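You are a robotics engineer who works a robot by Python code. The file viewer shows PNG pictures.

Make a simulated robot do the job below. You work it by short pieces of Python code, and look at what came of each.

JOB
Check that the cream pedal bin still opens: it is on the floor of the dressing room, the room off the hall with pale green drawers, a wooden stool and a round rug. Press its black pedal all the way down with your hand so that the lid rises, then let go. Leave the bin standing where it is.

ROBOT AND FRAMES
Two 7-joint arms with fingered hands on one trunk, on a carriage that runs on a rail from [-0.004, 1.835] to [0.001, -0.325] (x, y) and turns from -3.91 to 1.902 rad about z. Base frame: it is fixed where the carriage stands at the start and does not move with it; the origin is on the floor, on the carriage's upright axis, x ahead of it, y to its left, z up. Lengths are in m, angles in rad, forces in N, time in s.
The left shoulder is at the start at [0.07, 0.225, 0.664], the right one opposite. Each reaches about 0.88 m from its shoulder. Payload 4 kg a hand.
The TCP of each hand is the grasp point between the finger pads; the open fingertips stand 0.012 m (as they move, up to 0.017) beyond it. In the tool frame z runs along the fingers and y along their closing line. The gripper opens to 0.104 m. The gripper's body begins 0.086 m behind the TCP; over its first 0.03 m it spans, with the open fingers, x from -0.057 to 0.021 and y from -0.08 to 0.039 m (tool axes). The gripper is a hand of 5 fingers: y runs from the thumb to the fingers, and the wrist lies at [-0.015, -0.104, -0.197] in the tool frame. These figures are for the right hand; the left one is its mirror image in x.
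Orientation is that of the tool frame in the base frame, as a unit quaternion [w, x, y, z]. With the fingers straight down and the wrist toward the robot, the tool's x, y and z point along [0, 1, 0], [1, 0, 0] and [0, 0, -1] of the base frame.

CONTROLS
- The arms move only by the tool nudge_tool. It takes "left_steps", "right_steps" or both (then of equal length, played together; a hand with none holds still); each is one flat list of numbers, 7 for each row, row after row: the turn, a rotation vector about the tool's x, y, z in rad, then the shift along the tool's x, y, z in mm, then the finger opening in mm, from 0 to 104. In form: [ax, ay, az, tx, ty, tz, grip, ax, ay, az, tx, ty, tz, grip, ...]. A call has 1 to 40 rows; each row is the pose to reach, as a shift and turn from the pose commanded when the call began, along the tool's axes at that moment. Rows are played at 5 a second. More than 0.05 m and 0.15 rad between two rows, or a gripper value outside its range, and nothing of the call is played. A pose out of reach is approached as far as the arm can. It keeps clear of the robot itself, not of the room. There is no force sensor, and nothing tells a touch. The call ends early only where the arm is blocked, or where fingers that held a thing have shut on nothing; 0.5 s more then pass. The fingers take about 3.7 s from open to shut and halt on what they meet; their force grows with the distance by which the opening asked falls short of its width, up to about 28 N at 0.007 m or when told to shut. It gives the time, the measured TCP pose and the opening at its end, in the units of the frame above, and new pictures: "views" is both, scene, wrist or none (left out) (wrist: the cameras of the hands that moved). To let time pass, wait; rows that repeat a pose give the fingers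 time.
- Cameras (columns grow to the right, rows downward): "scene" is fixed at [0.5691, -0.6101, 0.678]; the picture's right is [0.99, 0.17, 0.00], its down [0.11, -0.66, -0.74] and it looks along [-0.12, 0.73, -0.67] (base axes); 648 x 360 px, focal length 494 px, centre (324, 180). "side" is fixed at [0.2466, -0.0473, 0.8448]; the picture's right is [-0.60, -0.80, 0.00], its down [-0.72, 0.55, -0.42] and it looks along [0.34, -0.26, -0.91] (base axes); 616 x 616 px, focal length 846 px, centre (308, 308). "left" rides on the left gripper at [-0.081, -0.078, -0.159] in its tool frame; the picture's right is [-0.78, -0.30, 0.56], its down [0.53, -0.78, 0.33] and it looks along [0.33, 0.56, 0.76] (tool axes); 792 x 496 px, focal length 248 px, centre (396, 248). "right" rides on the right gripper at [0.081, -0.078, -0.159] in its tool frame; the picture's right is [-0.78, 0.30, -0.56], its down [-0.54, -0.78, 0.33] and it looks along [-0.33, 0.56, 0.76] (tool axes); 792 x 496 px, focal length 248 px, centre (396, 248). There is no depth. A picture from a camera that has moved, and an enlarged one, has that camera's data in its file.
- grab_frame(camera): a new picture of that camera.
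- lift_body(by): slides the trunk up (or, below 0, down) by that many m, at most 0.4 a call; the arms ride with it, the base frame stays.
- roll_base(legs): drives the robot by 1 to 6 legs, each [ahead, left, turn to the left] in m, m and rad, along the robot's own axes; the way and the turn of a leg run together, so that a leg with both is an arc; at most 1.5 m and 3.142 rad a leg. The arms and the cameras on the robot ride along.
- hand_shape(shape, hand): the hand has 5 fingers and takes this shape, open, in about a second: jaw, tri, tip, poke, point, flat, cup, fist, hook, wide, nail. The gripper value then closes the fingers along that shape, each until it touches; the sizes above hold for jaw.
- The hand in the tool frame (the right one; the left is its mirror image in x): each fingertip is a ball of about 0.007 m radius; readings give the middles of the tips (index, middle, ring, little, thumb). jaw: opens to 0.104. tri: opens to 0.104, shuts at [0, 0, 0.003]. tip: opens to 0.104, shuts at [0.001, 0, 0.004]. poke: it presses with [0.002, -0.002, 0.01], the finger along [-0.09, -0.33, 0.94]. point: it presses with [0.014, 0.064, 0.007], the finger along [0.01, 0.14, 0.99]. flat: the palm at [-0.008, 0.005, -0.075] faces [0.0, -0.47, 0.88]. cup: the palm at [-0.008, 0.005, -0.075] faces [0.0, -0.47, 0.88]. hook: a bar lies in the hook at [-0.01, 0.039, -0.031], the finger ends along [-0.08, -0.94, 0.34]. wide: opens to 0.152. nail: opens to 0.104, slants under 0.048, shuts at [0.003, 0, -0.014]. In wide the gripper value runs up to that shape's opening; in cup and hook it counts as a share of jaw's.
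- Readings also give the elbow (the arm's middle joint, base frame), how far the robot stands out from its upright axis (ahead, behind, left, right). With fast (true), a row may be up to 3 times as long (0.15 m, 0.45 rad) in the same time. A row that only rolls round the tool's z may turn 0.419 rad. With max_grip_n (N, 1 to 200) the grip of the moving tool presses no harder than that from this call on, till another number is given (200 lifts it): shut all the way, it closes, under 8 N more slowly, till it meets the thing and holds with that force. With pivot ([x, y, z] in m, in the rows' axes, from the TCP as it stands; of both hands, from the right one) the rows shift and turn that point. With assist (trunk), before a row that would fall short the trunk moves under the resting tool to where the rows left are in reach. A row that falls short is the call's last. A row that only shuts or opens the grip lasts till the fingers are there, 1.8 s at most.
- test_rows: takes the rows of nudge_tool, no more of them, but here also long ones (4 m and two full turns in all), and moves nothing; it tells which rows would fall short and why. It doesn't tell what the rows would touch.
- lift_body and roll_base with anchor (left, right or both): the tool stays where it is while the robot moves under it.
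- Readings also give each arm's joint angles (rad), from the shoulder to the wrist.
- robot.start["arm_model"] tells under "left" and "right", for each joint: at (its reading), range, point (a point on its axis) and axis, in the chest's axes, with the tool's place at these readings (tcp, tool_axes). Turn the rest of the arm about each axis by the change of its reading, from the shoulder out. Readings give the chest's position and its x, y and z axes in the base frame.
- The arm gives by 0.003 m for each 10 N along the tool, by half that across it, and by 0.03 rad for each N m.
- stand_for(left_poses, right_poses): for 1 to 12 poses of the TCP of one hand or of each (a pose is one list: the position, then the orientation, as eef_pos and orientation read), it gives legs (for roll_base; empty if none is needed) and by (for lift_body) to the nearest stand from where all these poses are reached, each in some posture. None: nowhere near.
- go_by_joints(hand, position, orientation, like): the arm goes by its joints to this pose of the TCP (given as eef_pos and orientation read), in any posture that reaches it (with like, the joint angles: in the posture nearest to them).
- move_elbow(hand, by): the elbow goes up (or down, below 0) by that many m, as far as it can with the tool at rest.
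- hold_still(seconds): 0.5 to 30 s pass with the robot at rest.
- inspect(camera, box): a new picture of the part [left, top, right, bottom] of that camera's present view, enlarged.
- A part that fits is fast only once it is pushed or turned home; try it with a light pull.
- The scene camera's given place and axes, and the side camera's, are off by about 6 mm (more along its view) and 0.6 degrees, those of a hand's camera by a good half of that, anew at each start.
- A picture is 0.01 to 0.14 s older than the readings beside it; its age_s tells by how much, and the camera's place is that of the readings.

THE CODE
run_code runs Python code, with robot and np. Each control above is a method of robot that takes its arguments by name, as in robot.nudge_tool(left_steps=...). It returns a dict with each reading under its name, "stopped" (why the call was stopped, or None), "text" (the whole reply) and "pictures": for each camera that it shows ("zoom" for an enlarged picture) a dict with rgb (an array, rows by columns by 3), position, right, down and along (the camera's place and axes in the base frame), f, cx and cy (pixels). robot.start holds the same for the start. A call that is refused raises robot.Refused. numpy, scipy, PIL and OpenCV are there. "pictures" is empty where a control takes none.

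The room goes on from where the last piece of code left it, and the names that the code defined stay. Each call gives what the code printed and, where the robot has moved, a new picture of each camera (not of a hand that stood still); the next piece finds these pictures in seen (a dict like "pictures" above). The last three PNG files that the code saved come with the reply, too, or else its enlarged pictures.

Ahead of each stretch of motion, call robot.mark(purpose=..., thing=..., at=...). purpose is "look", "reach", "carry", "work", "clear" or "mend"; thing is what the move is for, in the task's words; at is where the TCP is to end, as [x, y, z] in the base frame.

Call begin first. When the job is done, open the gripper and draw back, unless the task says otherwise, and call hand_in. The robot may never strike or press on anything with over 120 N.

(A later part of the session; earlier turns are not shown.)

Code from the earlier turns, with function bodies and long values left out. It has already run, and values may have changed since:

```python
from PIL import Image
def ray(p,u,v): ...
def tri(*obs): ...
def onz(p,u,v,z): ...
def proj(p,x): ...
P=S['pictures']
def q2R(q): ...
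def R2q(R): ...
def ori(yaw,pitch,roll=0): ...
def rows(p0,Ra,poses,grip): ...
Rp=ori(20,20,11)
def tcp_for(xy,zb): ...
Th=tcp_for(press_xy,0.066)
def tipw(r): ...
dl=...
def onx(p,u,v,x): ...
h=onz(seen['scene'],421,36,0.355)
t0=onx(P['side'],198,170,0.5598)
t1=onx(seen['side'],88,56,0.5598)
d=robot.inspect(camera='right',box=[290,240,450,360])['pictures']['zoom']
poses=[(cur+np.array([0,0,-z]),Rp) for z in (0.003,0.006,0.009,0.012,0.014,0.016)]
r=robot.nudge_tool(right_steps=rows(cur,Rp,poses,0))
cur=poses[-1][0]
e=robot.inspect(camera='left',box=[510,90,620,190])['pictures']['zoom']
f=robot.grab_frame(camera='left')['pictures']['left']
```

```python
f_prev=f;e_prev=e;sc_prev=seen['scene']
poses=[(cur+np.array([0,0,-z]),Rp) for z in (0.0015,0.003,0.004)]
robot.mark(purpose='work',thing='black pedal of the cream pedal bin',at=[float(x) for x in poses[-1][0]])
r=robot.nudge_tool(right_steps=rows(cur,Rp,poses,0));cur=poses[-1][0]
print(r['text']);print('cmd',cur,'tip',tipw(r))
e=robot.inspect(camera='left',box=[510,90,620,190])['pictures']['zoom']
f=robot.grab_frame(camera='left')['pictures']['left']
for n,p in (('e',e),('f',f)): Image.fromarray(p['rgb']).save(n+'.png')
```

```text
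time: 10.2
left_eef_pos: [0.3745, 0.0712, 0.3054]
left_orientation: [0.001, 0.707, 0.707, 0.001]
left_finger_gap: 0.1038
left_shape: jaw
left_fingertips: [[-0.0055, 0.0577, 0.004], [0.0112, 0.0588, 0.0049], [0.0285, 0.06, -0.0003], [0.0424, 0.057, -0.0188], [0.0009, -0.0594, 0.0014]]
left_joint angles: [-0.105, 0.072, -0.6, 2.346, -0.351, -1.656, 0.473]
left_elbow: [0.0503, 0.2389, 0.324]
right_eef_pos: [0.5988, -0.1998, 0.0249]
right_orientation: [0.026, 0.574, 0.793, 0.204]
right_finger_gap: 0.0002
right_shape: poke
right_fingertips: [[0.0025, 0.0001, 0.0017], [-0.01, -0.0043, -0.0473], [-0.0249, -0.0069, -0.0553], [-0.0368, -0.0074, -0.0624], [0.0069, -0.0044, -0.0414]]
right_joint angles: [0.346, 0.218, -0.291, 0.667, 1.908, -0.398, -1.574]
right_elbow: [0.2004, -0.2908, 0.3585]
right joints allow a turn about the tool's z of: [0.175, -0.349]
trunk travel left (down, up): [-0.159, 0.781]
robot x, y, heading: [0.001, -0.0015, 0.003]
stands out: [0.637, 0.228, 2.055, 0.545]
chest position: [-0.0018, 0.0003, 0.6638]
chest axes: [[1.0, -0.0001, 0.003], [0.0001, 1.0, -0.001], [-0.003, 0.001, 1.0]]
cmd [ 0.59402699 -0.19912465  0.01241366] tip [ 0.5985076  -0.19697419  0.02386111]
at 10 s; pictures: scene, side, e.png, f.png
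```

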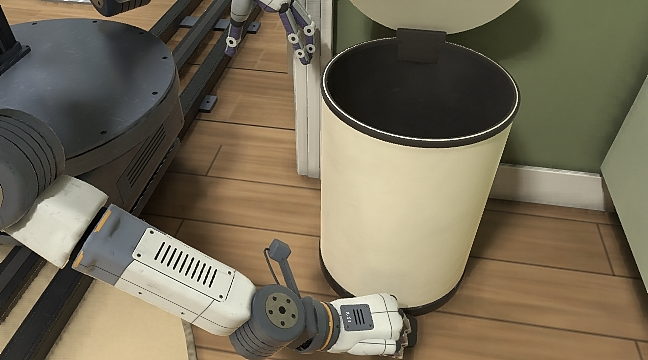

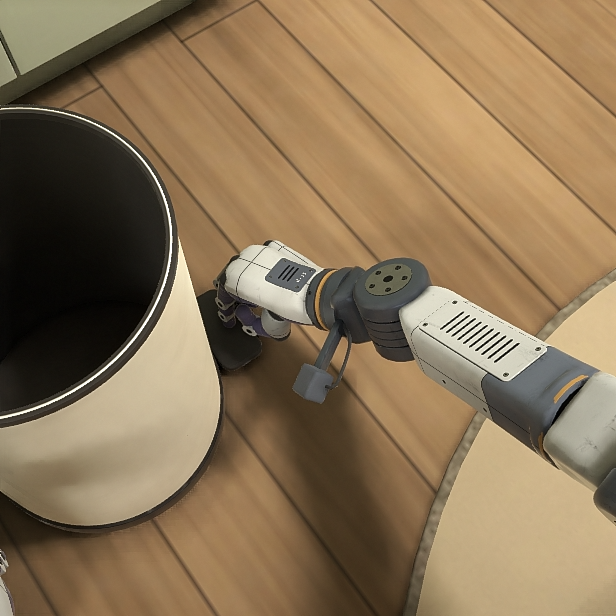

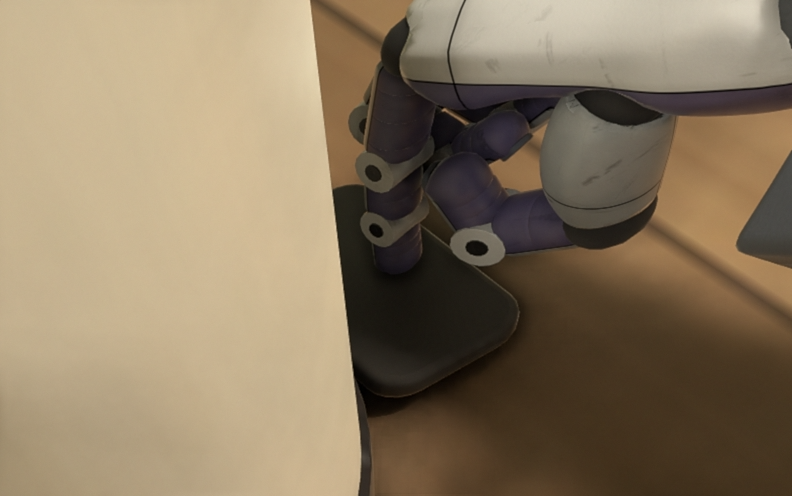

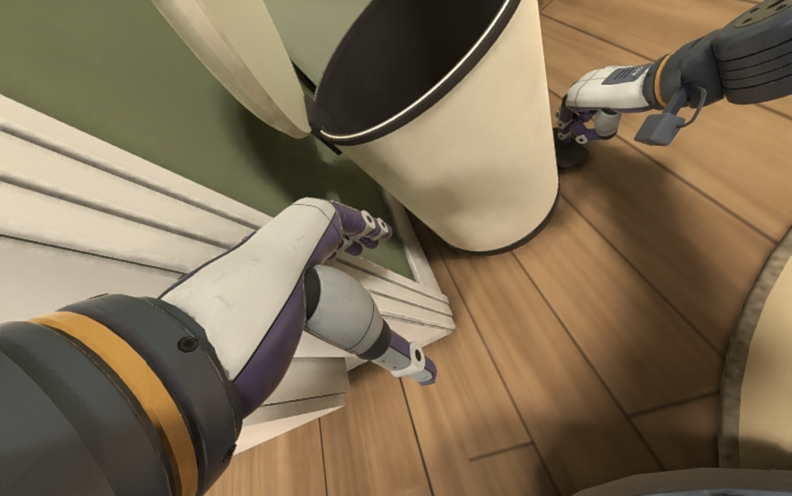

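```python
dl=[(0,0,z) for z in (0.005,0.011,0.018,0.025,0.032,0.039,0.047,0.057)]+[(-0.004,-0.005,0.071),(-0.016,-0.018,0.089),(-0.036,-0.038,0.108),(-0.058,-0.058,0.124),(-0.076,-0.073,0.135),(-0.085,-0.08,0.14)]
poses=[(cur+np.array(x),Rp) for x in dl]
robot.mark(purpose='clear',thing='black pedal of the cream pedal bin',at=[float(x) for x in poses[-1][0]])
r=robot.nudge_tool(right_steps=rows(cur,Rp,poses,0));cur=poses[-1][0]
print(r['text'])
```

```text
time: 13.6
left_eef_pos: [0.3748, 0.0726, 0.3038]
left_orientation: [-0.001, 0.707, 0.707, -0.001]
left_finger_gap: 0.1038
left_shape: jaw
left_fingertips: [[-0.0055, 0.0577, 0.004], [0.0112, 0.0588, 0.0049], [0.0285, 0.06, -0.0003], [0.0424, 0.057, -0.0188], [0.0009, -0.0594, 0.0014]]
left_joint angles: [-0.105, 0.072, -0.6, 2.346, -0.351, -1.66, 0.471]
left_elbow: [0.0503, 0.2389, 0.324]
right_eef_pos: [0.5111, -0.278, 0.1529]
right_orientation: [0.022, 0.576, 0.793, 0.196]
right_finger_gap: 0.0002
right_shape: poke
right_fingertips: [[0.0029, -0.0009, 0.0037], [-0.01, -0.0043, -0.0473], [-0.0249, -0.0069, -0.0553], [-0.0368, -0.0074, -0.0624], [0.0069, -0.0044, -0.0414]]
right_joint angles: [0.017, 0.829, -0.534, 1.564, 1.171, -0.208, -0.227]
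right_elbow: [0.0904, -0.4707, 0.4235]
right joints allow a turn about the tool's z of: [1.222, 0.0]
trunk travel left (down, up): [-0.159, 0.781]
robot x, y, heading: [0.001, -0.0015, 0.003]
stands out: [0.549, 0.228, 2.055, 0.547]
chest position: [-0.001, -0.0009, 0.6632]
chest axes: [[1.0, 0.0, 0.0], [0.0, 1.0, 0.0], [0.0, 0.0, 1.0]]
at 14 s; pictures: scene, right, side
```

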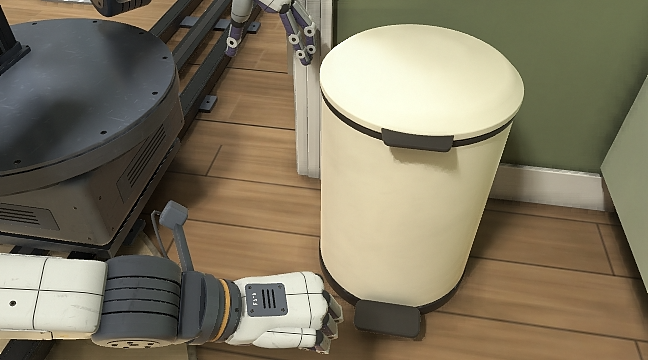

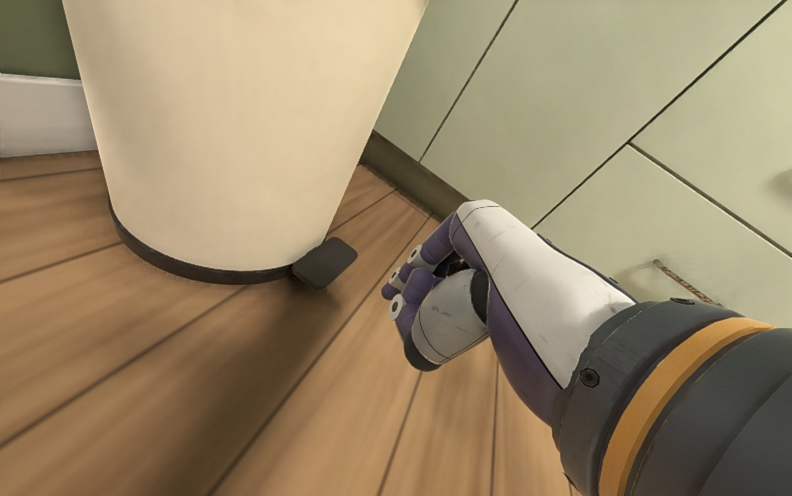

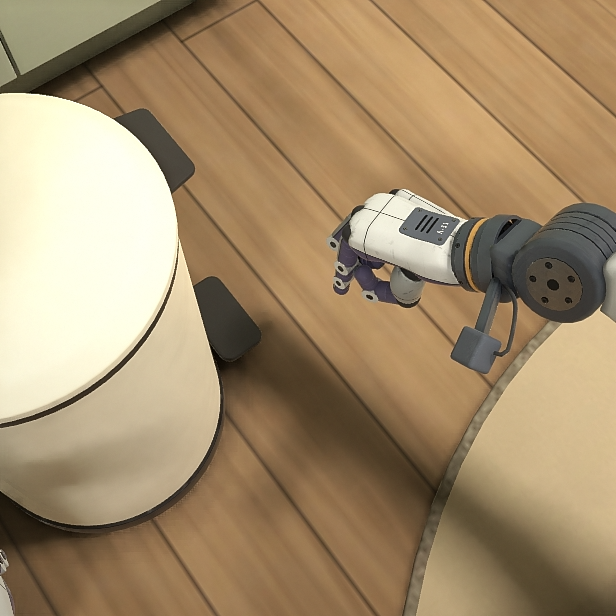

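```python
robot.mark(purpose='clear',thing='cream pedal bin',at=[float(x) for x in cur])
r=robot.hand_shape(shape='jaw',hand='right');print(r['right_finger_gap'],r['right_eef_pos'],r['stopped'])
```

```text
0.0959 [0.5109, -0.2782, 0.153] None
at 14 s; pictures: scene, right, side
```

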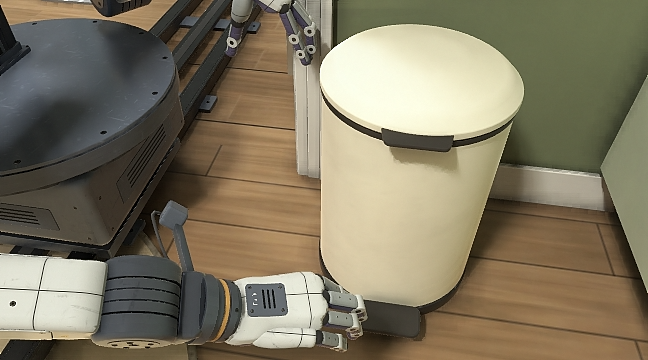

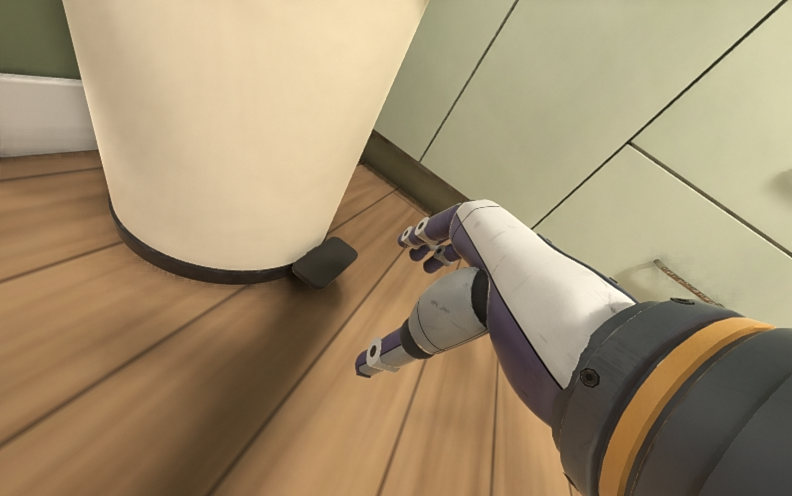

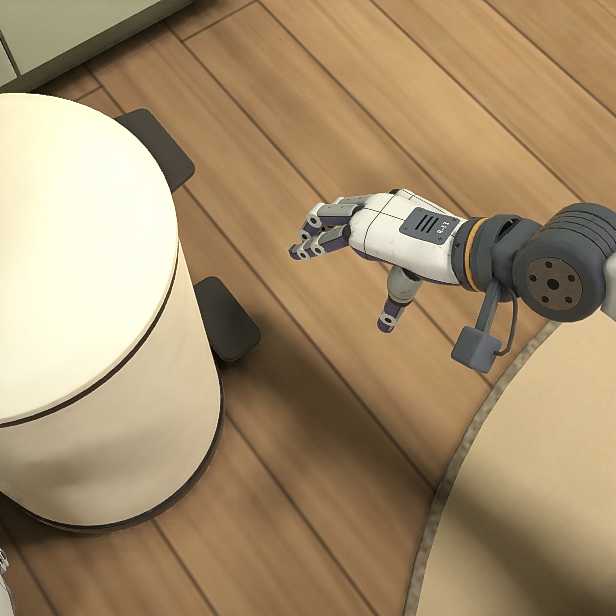

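Request:
hand_in()

```text
Handed in.
```

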